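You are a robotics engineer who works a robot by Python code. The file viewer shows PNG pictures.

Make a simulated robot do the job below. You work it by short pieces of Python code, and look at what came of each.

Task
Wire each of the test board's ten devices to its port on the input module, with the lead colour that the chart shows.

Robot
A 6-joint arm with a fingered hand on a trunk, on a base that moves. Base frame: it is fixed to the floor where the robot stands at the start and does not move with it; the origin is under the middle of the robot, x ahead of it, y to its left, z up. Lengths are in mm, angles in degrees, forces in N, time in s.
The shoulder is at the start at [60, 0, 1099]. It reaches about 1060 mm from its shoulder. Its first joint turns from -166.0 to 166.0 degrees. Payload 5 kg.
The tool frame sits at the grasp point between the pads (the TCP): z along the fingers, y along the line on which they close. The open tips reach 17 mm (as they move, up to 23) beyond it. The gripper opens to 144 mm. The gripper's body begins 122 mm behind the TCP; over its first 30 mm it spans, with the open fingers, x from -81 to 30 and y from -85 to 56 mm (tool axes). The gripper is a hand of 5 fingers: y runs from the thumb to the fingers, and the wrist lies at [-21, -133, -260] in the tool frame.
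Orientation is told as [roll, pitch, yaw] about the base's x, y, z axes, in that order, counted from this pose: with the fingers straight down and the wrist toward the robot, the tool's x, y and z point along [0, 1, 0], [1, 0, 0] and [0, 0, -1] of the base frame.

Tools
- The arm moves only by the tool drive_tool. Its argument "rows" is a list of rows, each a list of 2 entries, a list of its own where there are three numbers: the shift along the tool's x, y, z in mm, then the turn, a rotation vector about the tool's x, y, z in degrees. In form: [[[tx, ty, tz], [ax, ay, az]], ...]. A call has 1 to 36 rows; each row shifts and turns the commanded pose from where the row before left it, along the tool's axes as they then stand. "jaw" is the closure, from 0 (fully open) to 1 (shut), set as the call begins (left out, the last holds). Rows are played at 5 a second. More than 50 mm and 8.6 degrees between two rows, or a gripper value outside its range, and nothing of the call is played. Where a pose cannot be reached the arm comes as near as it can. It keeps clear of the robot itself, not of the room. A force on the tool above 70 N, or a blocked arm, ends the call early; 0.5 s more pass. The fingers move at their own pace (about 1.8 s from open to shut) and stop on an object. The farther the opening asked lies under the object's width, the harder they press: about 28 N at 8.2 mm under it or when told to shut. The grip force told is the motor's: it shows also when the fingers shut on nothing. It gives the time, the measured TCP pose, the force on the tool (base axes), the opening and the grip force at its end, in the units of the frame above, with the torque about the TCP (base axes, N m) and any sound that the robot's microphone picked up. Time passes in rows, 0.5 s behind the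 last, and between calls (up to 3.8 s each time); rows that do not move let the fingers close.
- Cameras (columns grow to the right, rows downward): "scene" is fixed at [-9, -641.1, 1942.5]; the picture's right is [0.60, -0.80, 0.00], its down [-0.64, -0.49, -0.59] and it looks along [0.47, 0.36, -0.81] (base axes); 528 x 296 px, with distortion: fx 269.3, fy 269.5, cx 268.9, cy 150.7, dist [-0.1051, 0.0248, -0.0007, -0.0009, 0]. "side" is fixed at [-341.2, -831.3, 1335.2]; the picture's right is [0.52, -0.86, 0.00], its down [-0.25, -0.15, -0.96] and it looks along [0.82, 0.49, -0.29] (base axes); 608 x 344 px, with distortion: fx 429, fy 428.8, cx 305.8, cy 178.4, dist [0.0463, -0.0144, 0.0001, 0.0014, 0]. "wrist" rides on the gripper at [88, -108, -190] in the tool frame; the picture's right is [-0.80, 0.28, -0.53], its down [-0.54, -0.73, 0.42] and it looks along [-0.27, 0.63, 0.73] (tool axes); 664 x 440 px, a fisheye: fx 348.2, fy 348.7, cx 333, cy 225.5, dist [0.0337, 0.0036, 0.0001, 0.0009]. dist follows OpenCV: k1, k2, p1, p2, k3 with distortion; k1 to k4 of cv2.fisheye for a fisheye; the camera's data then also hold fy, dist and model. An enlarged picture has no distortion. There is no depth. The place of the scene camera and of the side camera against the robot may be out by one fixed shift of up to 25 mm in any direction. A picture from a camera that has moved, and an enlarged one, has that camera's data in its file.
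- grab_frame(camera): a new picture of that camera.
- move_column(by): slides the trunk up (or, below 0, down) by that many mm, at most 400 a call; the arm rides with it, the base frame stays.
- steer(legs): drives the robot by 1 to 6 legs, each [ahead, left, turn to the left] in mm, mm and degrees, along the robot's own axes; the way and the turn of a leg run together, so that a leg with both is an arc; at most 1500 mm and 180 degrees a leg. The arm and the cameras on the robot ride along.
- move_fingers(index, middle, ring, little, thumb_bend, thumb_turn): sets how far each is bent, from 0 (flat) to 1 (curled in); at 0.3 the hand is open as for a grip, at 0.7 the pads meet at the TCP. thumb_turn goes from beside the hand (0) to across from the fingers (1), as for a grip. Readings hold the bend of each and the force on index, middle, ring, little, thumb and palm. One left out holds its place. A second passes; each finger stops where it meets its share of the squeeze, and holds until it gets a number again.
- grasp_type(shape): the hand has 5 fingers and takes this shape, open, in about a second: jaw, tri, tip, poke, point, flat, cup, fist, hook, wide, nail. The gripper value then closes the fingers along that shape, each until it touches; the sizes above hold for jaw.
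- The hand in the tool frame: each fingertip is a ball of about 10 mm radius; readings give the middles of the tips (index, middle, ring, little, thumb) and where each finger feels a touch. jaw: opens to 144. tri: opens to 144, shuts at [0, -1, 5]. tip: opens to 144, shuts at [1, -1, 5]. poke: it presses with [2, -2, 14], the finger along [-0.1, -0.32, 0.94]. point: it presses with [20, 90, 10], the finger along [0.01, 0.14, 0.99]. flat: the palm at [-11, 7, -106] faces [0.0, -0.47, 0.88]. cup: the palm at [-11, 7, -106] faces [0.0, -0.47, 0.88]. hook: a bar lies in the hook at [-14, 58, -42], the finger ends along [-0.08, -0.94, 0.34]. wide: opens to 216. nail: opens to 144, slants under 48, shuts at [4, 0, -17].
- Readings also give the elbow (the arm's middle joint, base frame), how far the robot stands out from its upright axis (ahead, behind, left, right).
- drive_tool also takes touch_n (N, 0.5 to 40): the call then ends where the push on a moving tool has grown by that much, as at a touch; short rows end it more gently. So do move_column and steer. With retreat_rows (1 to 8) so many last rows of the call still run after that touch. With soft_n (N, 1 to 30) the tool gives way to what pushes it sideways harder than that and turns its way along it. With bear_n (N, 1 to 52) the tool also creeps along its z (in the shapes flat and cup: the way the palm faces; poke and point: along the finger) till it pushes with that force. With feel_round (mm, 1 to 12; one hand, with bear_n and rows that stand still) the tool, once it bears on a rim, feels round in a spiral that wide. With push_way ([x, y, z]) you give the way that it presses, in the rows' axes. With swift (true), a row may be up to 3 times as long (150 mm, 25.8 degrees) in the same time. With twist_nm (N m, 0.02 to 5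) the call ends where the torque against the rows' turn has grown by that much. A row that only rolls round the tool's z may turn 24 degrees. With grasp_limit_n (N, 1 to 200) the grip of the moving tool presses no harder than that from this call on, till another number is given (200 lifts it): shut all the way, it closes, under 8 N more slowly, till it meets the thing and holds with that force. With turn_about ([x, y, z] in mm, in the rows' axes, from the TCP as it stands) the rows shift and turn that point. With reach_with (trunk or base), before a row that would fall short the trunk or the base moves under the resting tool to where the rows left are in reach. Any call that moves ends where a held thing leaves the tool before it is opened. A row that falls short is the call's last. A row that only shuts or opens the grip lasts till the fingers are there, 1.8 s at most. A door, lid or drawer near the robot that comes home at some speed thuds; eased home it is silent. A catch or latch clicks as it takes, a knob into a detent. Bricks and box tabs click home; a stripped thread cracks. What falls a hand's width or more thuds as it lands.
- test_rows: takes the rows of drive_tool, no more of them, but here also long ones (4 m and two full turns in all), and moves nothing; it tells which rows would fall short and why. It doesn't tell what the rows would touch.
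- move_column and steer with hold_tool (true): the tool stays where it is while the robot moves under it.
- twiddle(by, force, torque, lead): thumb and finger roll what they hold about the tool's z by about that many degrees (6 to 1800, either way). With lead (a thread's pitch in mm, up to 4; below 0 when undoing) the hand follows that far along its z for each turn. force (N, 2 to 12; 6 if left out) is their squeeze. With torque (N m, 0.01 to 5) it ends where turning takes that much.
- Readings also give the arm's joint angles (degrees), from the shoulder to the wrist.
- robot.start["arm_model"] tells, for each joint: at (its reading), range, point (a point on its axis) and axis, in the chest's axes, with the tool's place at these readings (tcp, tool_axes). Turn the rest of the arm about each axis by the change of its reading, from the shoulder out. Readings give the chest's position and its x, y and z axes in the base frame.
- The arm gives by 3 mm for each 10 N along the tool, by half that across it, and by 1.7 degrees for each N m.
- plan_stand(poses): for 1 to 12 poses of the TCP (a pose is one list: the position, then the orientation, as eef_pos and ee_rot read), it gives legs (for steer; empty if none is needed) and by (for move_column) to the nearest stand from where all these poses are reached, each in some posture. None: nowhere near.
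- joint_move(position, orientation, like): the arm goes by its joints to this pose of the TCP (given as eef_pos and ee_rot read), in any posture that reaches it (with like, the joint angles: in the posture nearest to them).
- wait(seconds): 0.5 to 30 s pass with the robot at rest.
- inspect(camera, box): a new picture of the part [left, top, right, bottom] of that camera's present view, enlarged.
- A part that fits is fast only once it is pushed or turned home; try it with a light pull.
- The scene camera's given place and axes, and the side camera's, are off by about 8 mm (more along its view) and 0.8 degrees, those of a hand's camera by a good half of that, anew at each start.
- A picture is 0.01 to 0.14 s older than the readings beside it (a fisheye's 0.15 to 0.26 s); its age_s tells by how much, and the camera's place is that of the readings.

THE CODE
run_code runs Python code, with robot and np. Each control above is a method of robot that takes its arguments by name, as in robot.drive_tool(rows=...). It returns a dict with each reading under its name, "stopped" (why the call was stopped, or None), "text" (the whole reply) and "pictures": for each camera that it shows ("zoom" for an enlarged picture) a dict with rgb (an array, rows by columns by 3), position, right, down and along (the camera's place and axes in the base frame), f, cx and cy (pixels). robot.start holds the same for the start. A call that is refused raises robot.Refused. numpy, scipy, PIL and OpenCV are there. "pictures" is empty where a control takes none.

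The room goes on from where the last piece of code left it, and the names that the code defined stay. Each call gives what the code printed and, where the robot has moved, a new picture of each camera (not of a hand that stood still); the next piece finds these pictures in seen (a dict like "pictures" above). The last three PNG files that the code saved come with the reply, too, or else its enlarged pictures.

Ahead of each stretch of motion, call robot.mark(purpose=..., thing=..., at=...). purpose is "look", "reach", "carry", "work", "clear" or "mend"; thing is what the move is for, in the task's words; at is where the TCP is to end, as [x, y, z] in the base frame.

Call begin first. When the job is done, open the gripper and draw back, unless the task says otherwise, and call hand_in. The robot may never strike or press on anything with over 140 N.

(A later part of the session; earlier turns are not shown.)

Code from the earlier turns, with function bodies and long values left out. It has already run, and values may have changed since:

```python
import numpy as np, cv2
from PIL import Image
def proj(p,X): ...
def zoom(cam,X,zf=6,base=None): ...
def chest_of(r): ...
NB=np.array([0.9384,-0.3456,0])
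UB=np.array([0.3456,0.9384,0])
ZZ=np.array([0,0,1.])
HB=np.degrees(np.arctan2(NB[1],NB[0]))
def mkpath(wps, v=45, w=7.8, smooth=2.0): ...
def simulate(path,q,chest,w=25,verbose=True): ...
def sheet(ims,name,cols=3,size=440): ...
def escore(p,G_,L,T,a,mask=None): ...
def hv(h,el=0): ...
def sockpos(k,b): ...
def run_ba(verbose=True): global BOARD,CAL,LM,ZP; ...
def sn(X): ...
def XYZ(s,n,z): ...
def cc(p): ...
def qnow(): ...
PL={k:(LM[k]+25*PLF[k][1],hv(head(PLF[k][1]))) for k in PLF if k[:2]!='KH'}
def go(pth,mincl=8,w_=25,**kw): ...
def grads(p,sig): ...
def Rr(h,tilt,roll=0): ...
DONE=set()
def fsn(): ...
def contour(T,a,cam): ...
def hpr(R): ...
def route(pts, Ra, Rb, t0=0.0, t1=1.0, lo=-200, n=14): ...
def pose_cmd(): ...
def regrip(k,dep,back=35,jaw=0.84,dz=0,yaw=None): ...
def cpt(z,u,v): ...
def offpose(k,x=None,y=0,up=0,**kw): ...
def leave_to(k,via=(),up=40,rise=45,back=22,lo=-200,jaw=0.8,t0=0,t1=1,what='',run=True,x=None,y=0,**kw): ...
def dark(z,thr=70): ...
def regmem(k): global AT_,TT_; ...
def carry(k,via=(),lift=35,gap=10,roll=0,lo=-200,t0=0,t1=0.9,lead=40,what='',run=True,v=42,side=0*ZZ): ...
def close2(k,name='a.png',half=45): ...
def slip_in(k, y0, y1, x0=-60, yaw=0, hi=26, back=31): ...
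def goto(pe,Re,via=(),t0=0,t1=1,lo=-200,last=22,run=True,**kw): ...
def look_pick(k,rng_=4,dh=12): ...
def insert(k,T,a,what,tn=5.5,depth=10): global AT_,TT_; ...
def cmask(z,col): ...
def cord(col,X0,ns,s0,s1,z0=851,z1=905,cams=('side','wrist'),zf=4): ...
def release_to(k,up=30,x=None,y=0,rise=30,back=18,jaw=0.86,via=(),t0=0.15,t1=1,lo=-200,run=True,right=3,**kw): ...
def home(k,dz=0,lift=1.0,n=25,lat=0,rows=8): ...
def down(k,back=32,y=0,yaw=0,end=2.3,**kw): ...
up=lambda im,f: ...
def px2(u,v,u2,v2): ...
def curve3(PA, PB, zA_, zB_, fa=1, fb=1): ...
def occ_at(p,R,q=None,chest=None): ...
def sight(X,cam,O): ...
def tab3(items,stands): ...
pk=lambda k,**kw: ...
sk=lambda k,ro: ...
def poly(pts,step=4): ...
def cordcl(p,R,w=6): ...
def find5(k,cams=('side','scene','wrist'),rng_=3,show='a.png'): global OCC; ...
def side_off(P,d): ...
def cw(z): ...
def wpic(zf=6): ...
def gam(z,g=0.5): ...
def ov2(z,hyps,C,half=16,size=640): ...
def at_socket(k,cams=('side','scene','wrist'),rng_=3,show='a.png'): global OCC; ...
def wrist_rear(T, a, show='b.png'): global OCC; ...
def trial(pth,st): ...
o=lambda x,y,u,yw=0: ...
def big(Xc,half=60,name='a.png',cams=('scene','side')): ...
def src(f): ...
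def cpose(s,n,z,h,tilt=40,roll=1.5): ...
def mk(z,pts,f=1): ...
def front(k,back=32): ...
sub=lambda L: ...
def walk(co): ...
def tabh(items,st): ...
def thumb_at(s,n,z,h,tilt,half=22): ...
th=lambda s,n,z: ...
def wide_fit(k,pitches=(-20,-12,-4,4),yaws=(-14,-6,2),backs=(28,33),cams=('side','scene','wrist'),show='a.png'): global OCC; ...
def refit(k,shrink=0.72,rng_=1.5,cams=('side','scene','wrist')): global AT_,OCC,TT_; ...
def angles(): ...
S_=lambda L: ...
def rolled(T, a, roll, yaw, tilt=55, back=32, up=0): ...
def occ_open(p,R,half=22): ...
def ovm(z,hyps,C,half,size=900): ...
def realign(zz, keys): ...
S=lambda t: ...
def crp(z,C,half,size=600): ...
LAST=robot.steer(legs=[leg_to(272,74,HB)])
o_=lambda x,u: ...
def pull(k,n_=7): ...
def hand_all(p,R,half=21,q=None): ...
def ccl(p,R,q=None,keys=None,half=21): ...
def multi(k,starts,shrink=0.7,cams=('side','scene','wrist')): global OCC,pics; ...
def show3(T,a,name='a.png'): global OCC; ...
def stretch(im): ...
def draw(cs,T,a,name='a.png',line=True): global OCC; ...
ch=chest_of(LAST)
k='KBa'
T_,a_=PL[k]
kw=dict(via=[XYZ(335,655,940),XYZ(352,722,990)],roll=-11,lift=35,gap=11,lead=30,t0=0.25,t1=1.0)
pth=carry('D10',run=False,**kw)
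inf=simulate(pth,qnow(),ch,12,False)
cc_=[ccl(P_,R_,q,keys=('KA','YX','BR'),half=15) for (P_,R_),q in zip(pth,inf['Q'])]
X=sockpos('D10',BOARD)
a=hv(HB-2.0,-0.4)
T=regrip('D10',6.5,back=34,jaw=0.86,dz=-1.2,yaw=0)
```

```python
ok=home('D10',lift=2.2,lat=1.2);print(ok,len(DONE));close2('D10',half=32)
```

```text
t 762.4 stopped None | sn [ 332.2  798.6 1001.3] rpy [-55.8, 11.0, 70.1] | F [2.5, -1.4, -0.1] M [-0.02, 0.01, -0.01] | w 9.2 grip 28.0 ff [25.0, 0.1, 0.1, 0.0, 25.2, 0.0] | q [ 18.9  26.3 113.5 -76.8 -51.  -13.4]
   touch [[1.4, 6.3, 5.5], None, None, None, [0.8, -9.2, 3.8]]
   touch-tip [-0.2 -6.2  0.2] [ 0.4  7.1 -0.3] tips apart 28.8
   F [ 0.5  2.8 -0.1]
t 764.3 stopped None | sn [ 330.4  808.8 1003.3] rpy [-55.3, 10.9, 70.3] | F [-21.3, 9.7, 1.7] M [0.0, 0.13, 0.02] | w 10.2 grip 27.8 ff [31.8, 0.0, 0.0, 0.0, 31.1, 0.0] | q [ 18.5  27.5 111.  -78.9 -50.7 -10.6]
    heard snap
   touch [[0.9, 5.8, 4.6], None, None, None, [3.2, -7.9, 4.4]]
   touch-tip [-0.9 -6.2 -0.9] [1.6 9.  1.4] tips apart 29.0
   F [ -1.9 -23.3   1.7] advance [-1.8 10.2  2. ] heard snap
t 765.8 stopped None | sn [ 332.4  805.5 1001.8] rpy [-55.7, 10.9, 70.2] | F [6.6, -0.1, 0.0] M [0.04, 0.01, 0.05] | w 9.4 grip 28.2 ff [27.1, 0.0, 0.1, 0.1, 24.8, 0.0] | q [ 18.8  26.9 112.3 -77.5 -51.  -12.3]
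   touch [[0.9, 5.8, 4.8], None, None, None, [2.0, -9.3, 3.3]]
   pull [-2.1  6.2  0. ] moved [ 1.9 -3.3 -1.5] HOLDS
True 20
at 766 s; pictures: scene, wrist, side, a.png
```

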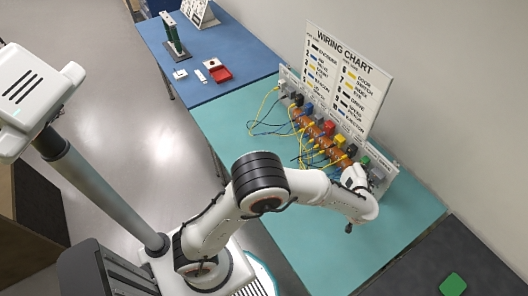

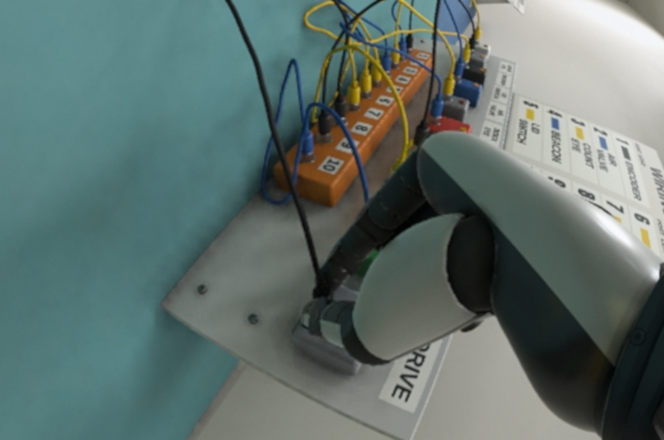

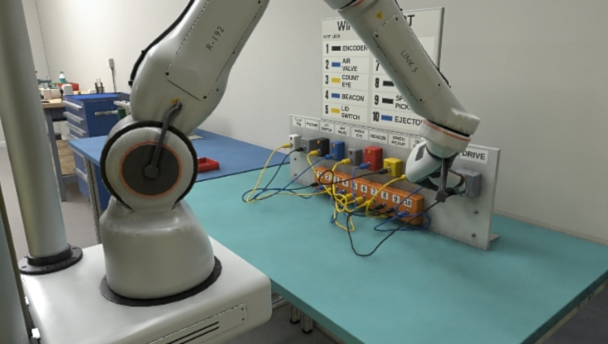

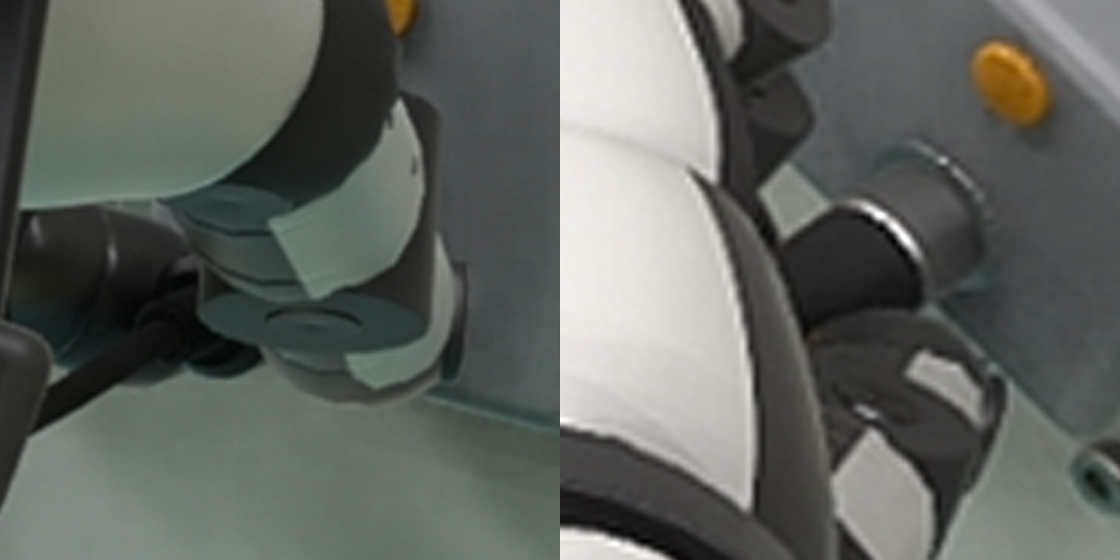

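```python
p,R=pose_cmd();Rf=Rr(HB-12,55,0);pf=XYZ(520,700,1130)
p1=p+32*ZZ-18*NB-4*UB;p2=XYZ(375,765,1065)
robot.mark(purpose='clear',thing='black plug in DRIVE: let go and draw back',at=pf.round().tolist())
pth=mkpath([(p,R),(p+6*ZZ-2*NB-1.5*UB,R,5),(p1,R,14)]+route([p1,p2,pf],R,Rf,0.1,1)[1:],45,8,2)
inf=simulate(pth,qnow(),chest_of(LAST),25)
i=int(np.argmax([sn(P_)[2]>1055 for P_,_ in pth]));print(i,len(pth),sn(pth[i][0]))
go(pth[:i+1],w_=14,jaw=0.8)
p,R=pose_cmd();go(mkpath([(p,R),(pf,Rf)],45,8,2),w_=60,jaw=0.0)
Image.fromarray(zoom('scene',XYZ(0,790,960),2.6)['rgb']).resize((1584,888),Image.LANCZOS).save('a.png')
Image.fromarray(zoom('side',XYZ(20,790,960),2.0)['rgb']).resize((1520,865),Image.LANCZOS).save('b.png')
```

```text
rows 11 ik True q end [ 44.6  14.  112.6 -84.3 -74.1  14. ] limit margin 31 (J3) min|J5| 51 max step 5 clear 38 devices #6
6 12 [ 379.9  763.2 1064.9]
rows 6 ik True q end [ 25.9  17.3 116.2 -83.9 -57.2  -2.1] limit margin 31 (J3) min|J5| 51 max step 4 clear 38 devices #6
t 767.5 stopped None | sn [ 379.7  764.7 1067.9] rpy [-55.5, 8.9, 68.2] | F [-0.7, 0.6, -0.2] M [-0.04, 0.02, -0.02] | w 32.5 grip 0.1 ff [0.0, 0.0, 0.1, 0.0, 0.1, 0.0] | q [ 25.8  17.4 115.6 -84.4 -57.4  -1.3]
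   err [-0.3  1.5  3. ] 0.15
rows 6 ik True q end [ 44.6  14.1 112.5 -84.4 -74.   14.1] limit margin 31 (J3) min|J5| 57 max step 5 clear 85 board #0
t 769.3 stopped None | sn [ 518.5  696.8 1128.4] rpy [-55.4, 0.1, 58.3] | F [-0.1, -0.2, 0.2] M [0.02, 0.01, 0.01] | w 132.0 grip 0.1 ff [0.0, 0.0, 0.0, 0.0, 0.1, 0.1] | q [ 44.7  13.9 113.  -84.1 -74.2  13.4]
   err [-1.5 -3.2 -1.6] 0.42
at 770 s; pictures: scene, wrist, side, a.png, b.png
```

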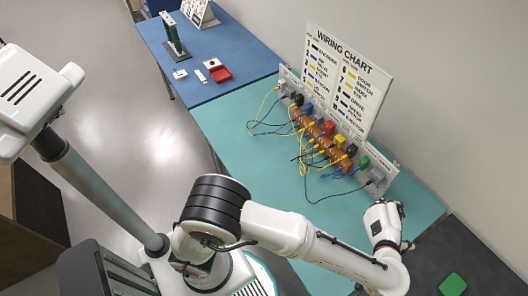

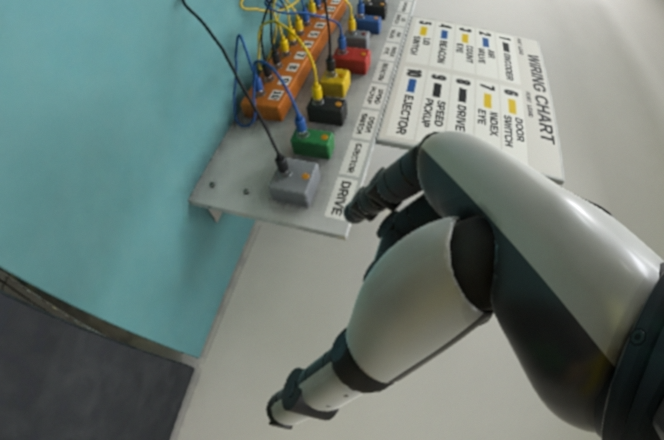

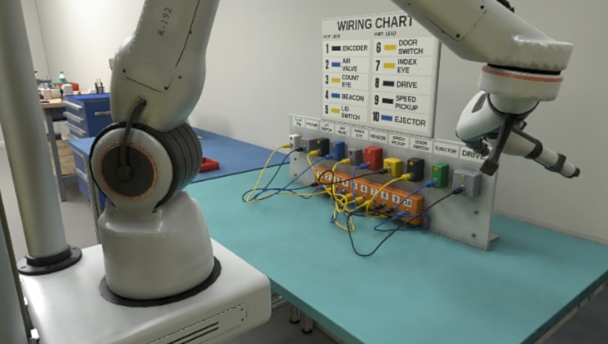

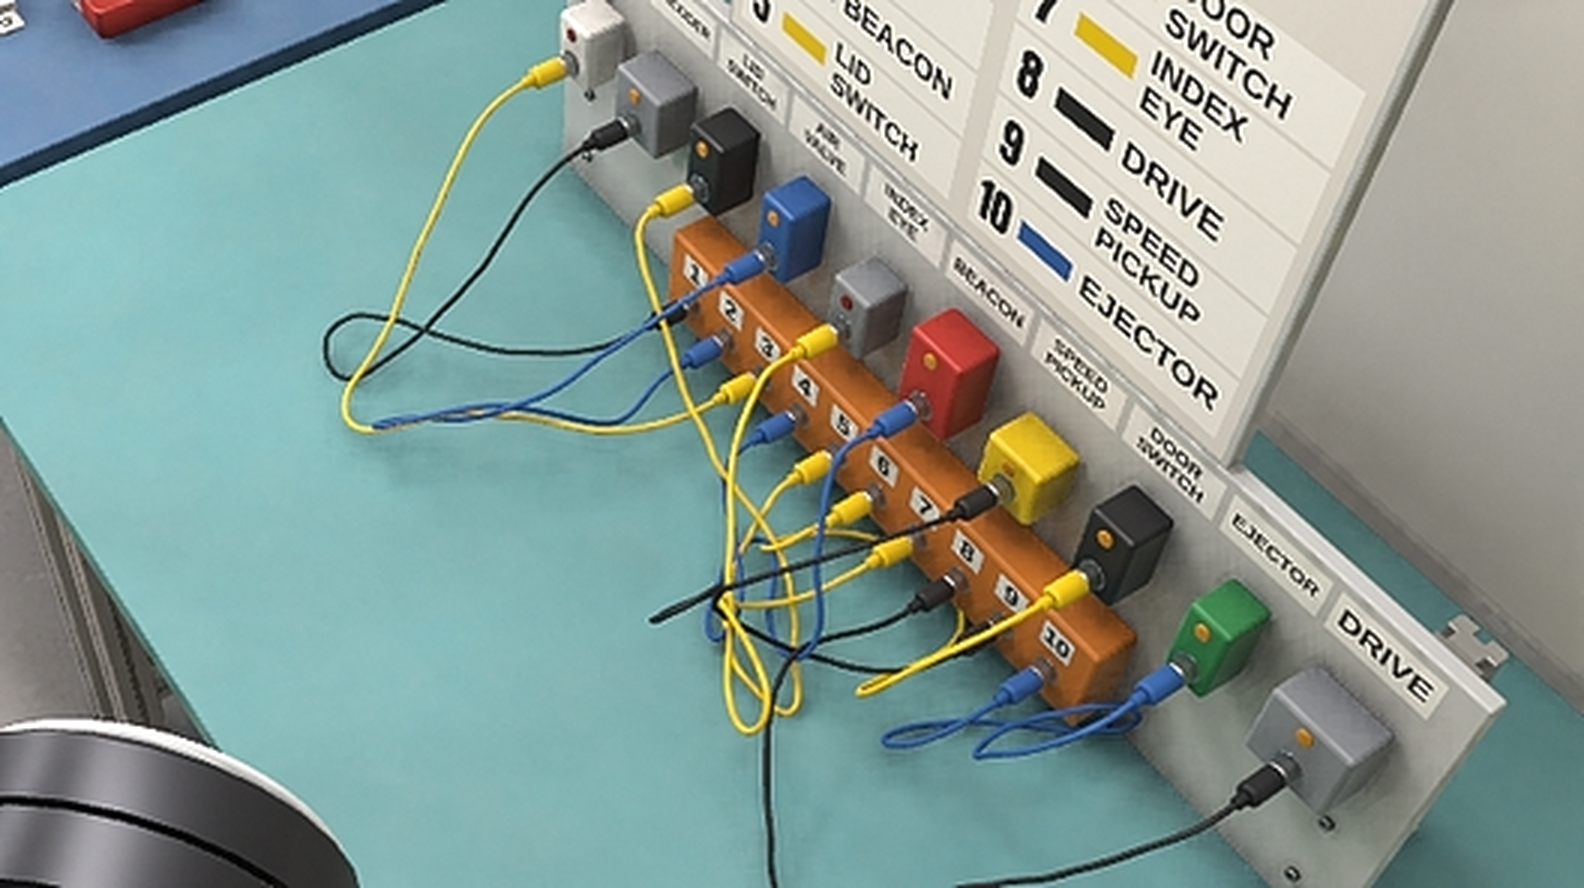

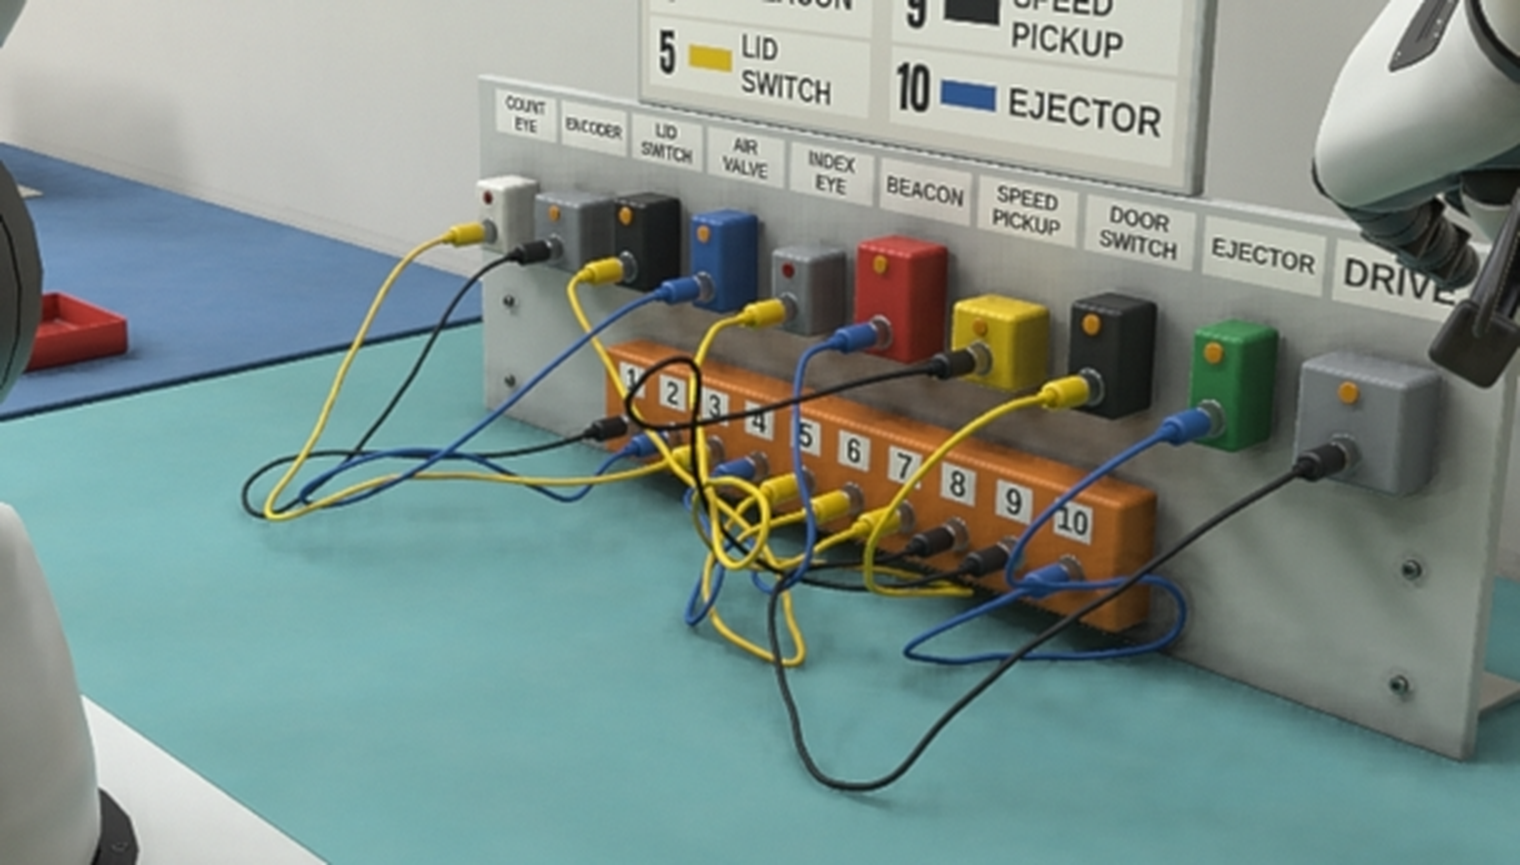

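```python
OCC=None
def tile(k,cam):
    X=sockpos(k,BOARD);z=cc(zoom(cam,X-12*NB,6));c=crp(z,X-14*NB,27,300);im=np.ascontiguousarray(gam(c,0.75)['rgb'])[:300,:300].copy()
    s=z['f']/((X-z['position'])@z['along']);G_=grads(z,max(0.8,0.3*s));ds=np.arange(3,14.1,0.25);sc_=[]
    for d in ds:
        T=X+d*NB;L=contour(T,NB,z['position']);m=L[0][:,0]<-18
        sc_.append(max(escore(z,G_,(L[0][m],L[1][m]),T+e,NB) for e in (0*ZZ,0.5*ZZ,-0.5*ZZ,-1.0*ZZ)))
    d=ds[int(np.argmax(sc_))]
    cv2.putText(im,'%s %.1f'%(k,d),(6,22),0,0.7,(255,255,255),2);return im,d,max(sc_)
out={}
for nm,ks in (('a.png',['D%d'%i for i in range(1,11)]),('b.png',['P%d'%i for i in range(1,11)])):
    ims=[]
    for cam in ('scene','side'):
        for k in ks:
            im,d,s_=tile(k,cam);ims.append(im);out.setdefault(k,[]).append((float(d),round(float(s_),2)))
    sheet(ims,nm,5,300)
for k,v in out.items(): print(k,v)
Image.fromarray(zoom('side',XYZ(0,866,1250),2.6)['rgb']).resize((1216,692),Image.LANCZOS).save('c.png')
```

```text
D1 [(12.25, 0.83), (12.75, 0.78)]
D2 [(12.0, 0.41), (13.25, 0.29)]
D3 [(10.5, 0.83), (10.75, 0.83)]
D4 [(11.5, 0.79), (10.75, 0.58)]
D5 [(11.25, 0.78), (10.75, 0.83)]
D6 [(13.5, 0.8), (13.0, 0.74)]
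D7 [(12.25, 0.73), (12.0, 0.52)]
D8 [(11.75, 0.78), (10.75, 0.81)]
D9 [(11.75, 0.73), (12.0, 0.71)]
D10 [(12.5, 0.35), (11.75, 0.22)]
P1 [(13.25, 0.41), (13.25, 0.54)]
P2 [(11.25, 0.74), (12.5, 0.6)]
P3 [(11.5, 0.73), (10.5, 0.41)]
P4 [(11.5, 0.7), (11.5, 0.67)]
P5 [(10.5, 0.79), (9.5, 0.7)]
P6 [(10.25, 0.82), (9.5, 0.68)]
P7 [(11.75, 0.81), (10.5, 0.66)]
P8 [(14.0, 0.5), (13.5, 0.71)]
P9 [(13.25, 0.53), (11.75, 0.64)]
P10 [(12.75, 0.7), (10.5, 0.7)]
at 806 s; pictures: a.png, b.png, c.png
```

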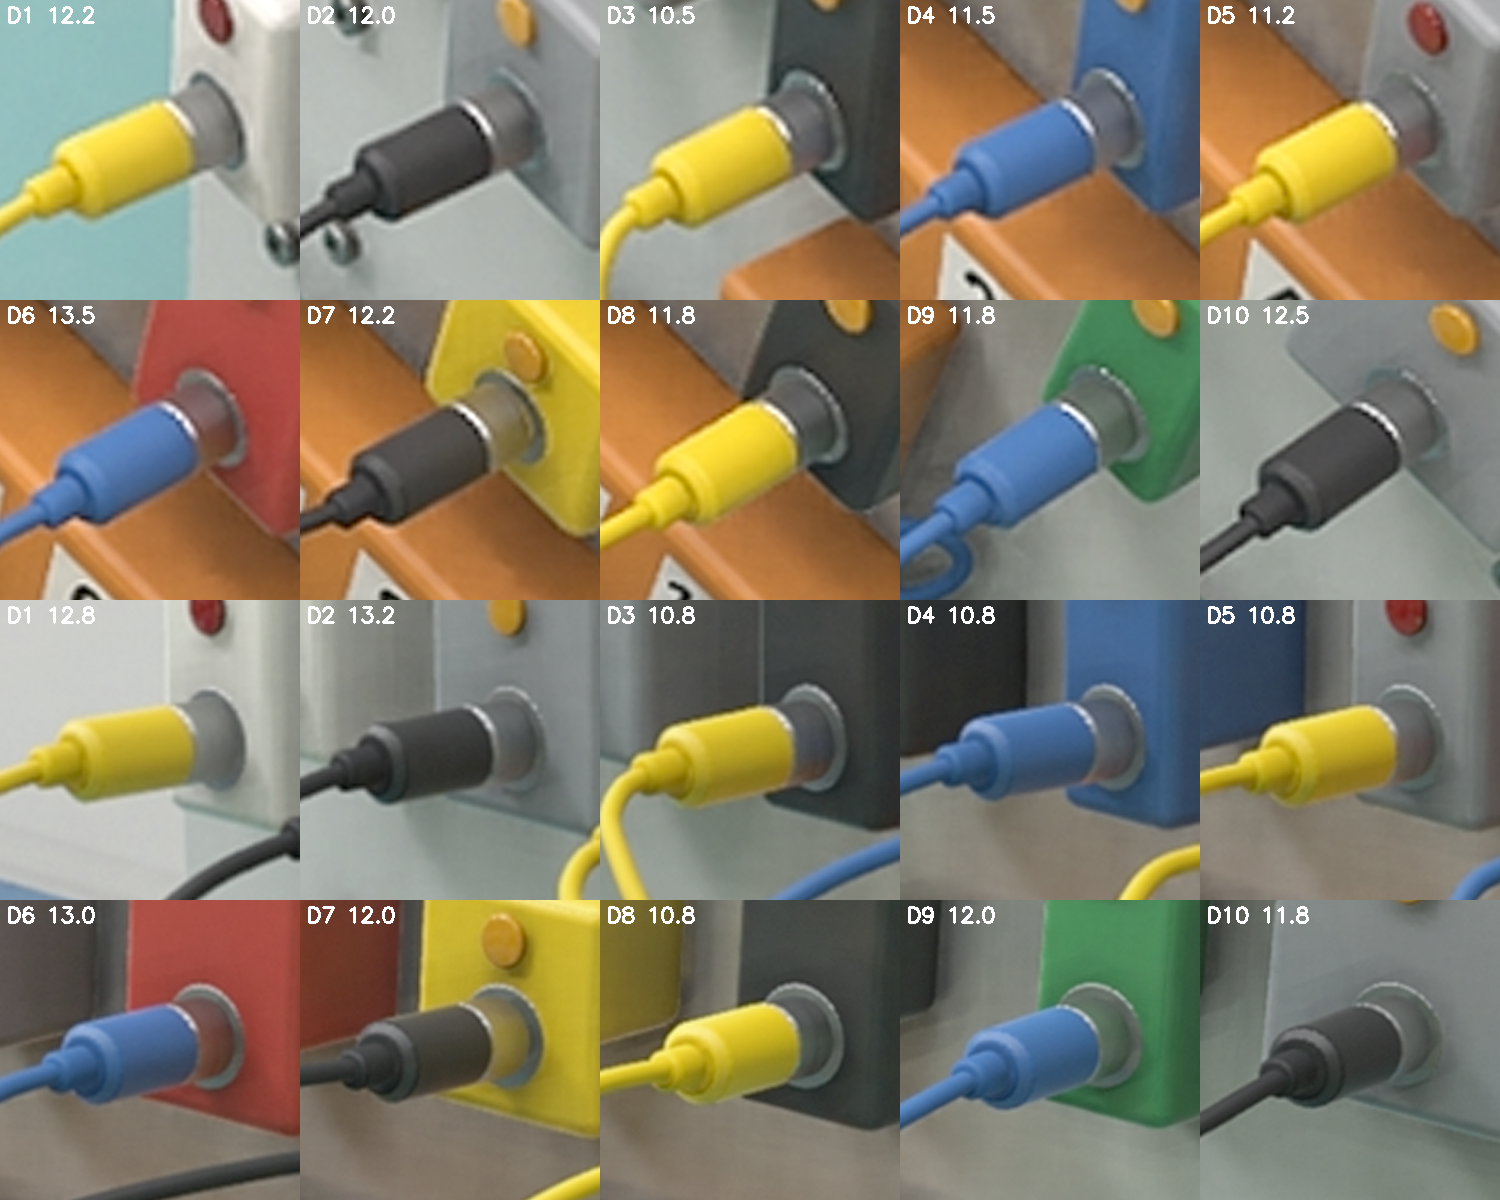

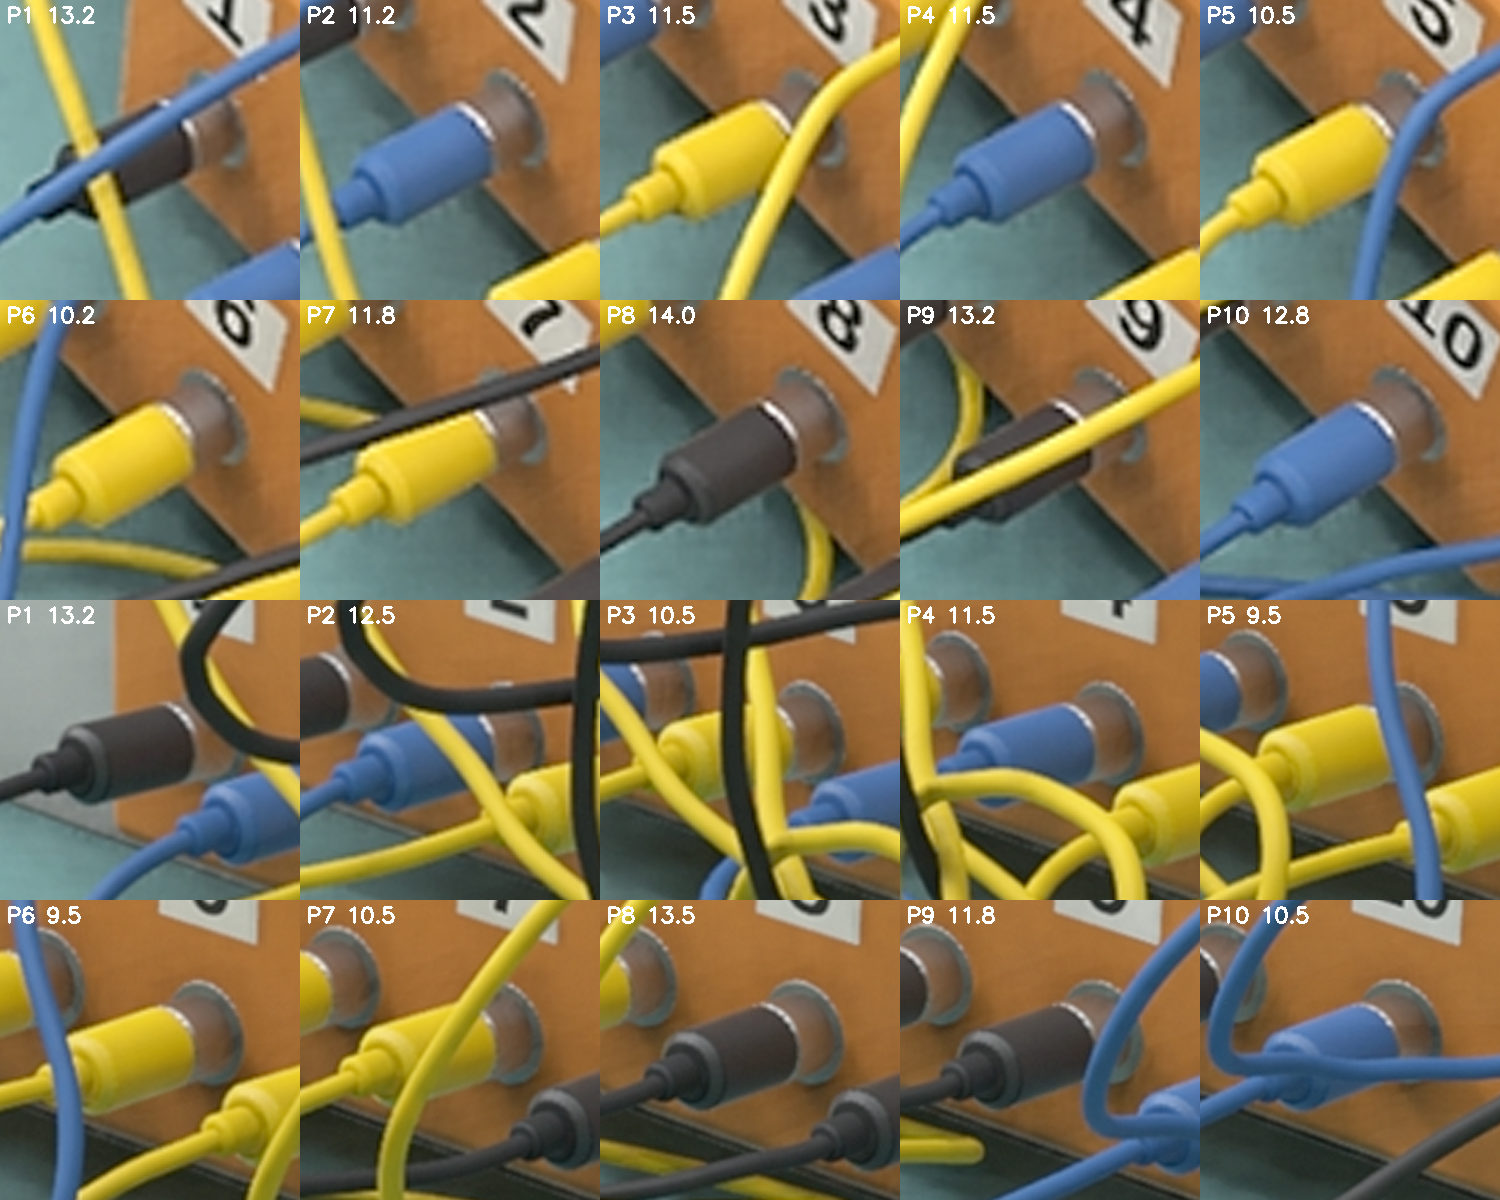

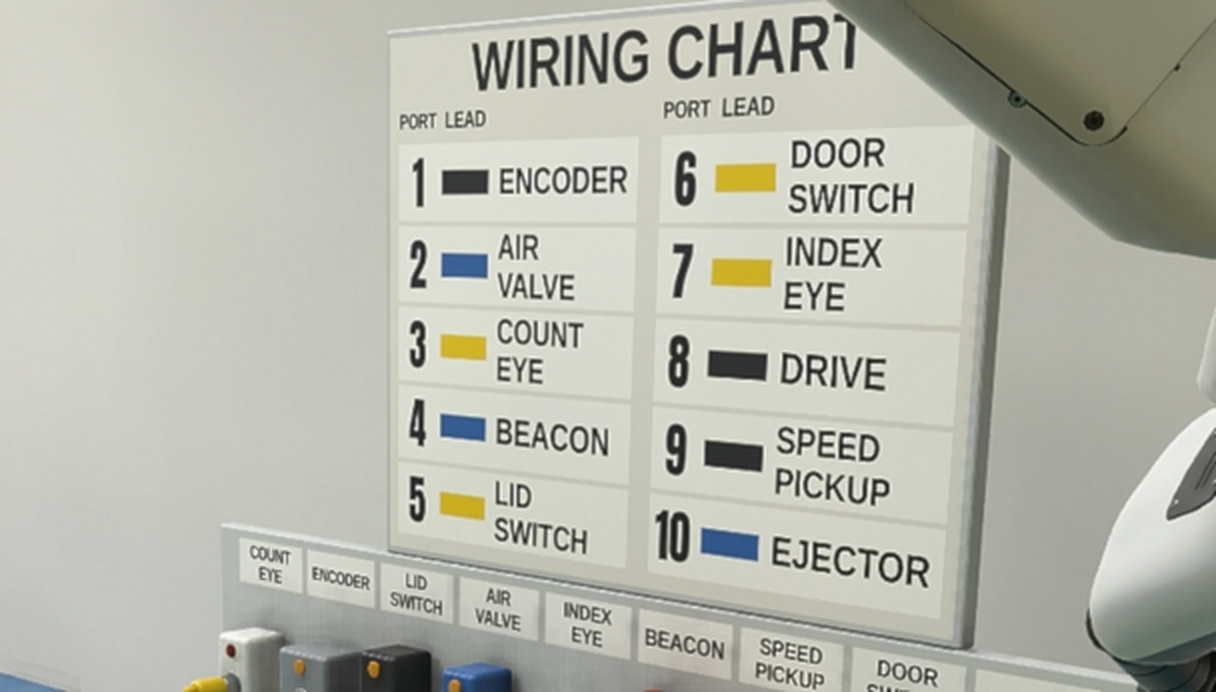

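```python
OCC=None;ims=[]
t=np.linspace(0,2*np.pi,40,endpoint=False);circ=np.cos(t)[:,None]*UB+np.sin(t)[:,None]*ZZ
for cam in ('scene','side'):
    for k in ('P4','P5','P6','P7','P8'):
        X=sockpos(k,BOARD);z=cc(zoom(cam,X-12*NB,6));c=crp(z,X-9*NB,17,360);im=np.ascontiguousarray(gam(c,0.7)['rgb'])[:360,:360].copy()
        for P,col in ((X+9.3*circ,(0,255,0)),(X-10*NB+7.5*circ,(255,0,0))):
            for u,v in proj(c,P): cv2.circle(im,(int(round(u*8)),int(round(v*8))),8,col,-1,cv2.LINE_AA,3)
        cv2.putText(im,k,(6,22),0,0.7,(255,255,255),2);ims.append(im)
sheet(ims,'a.png',5,360)
zc1=zoom('scene',XYZ(60,720,905),6);zc2=zoom('side',XYZ(50,730,915),5)
sheet([zc1['rgb'],zc2['rgb']],'b.png',1,1300)
```

```text
at 809 s; pictures: a.png, b.png
```

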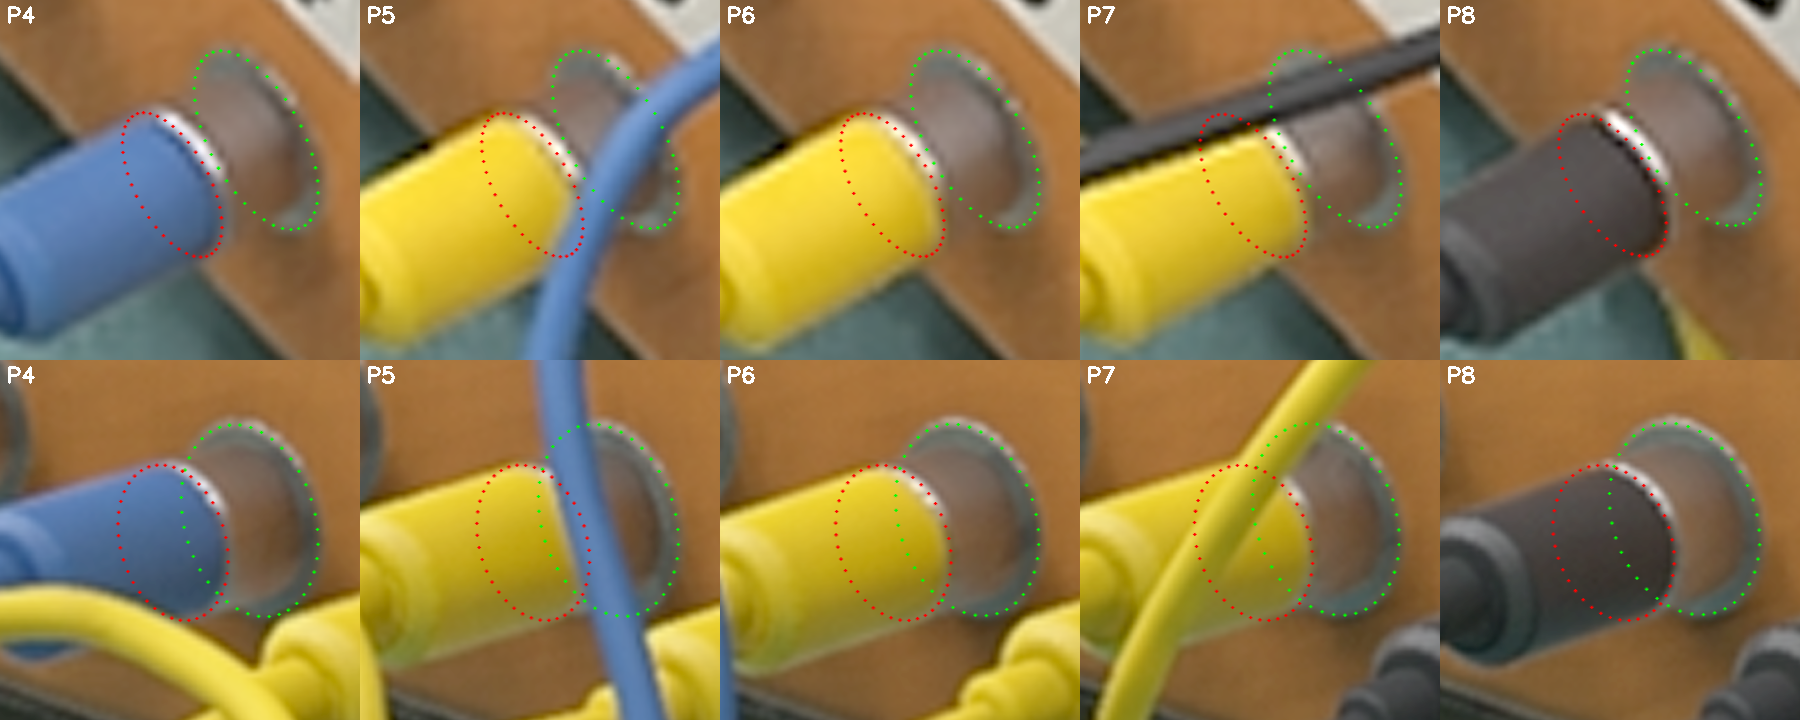

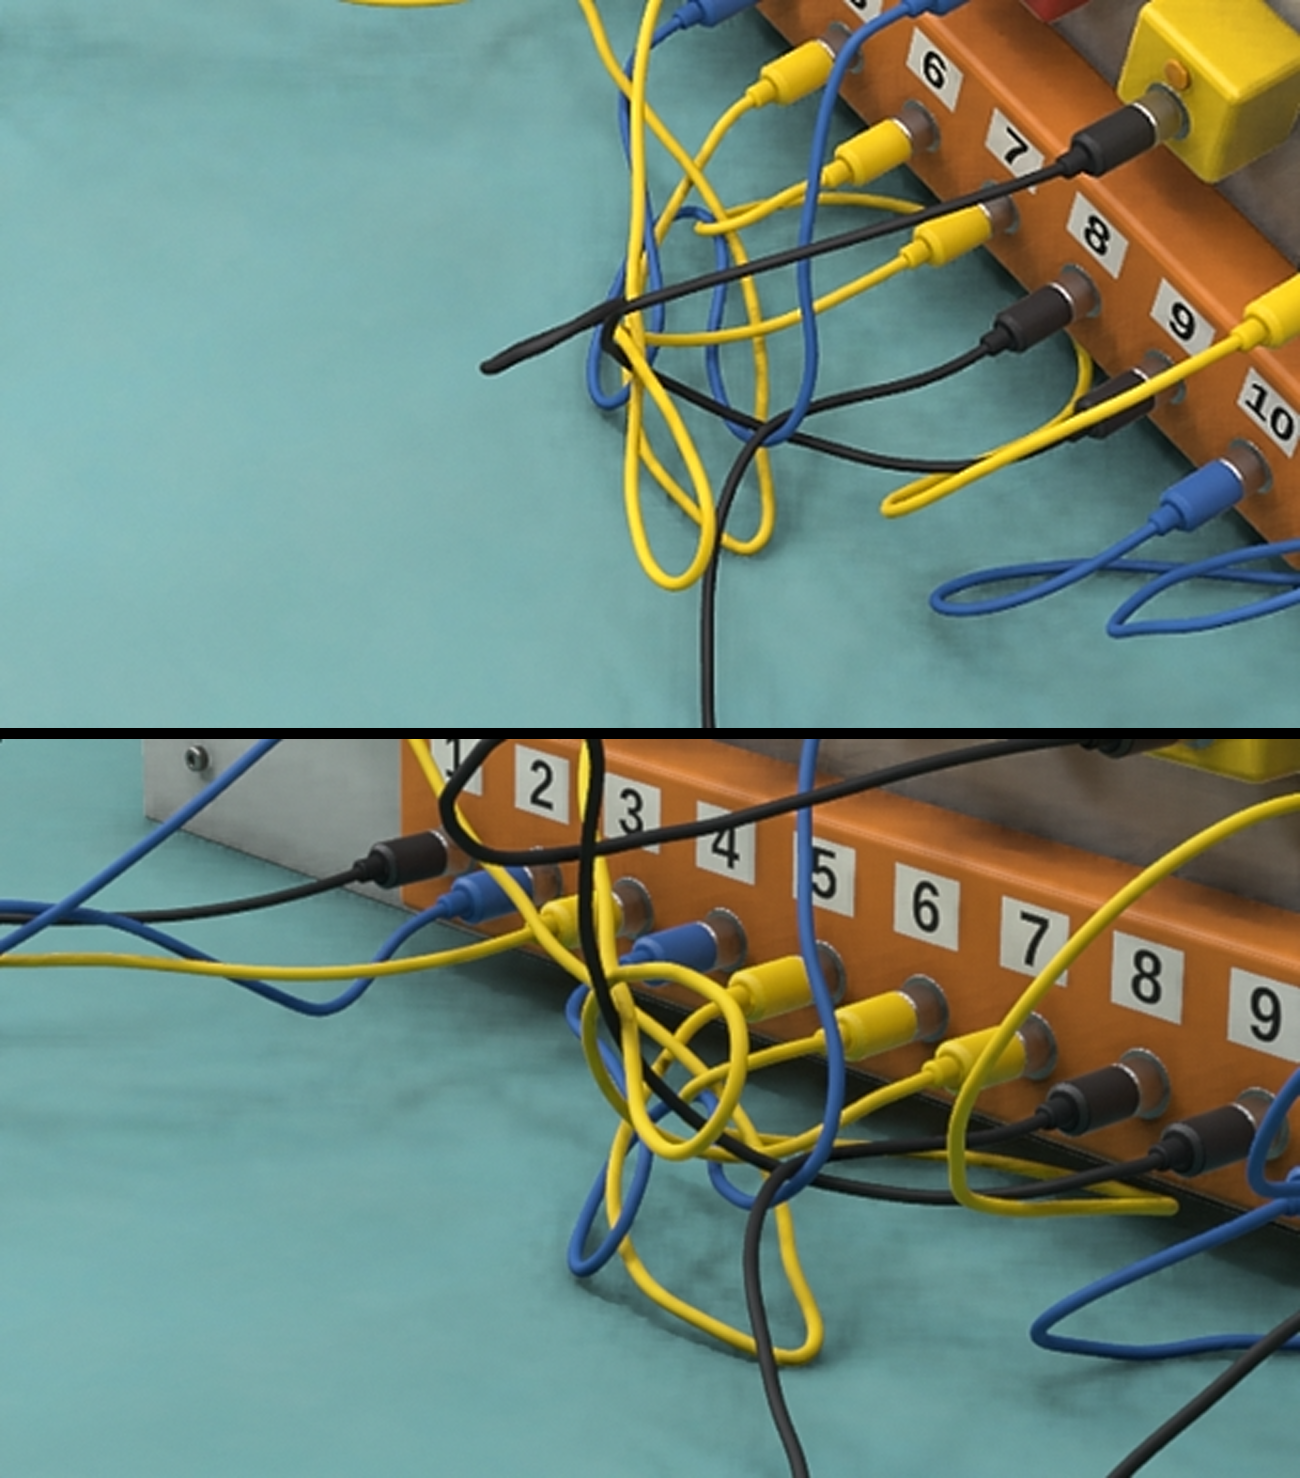

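Request:
hand_in()

```text
Handed in.
```

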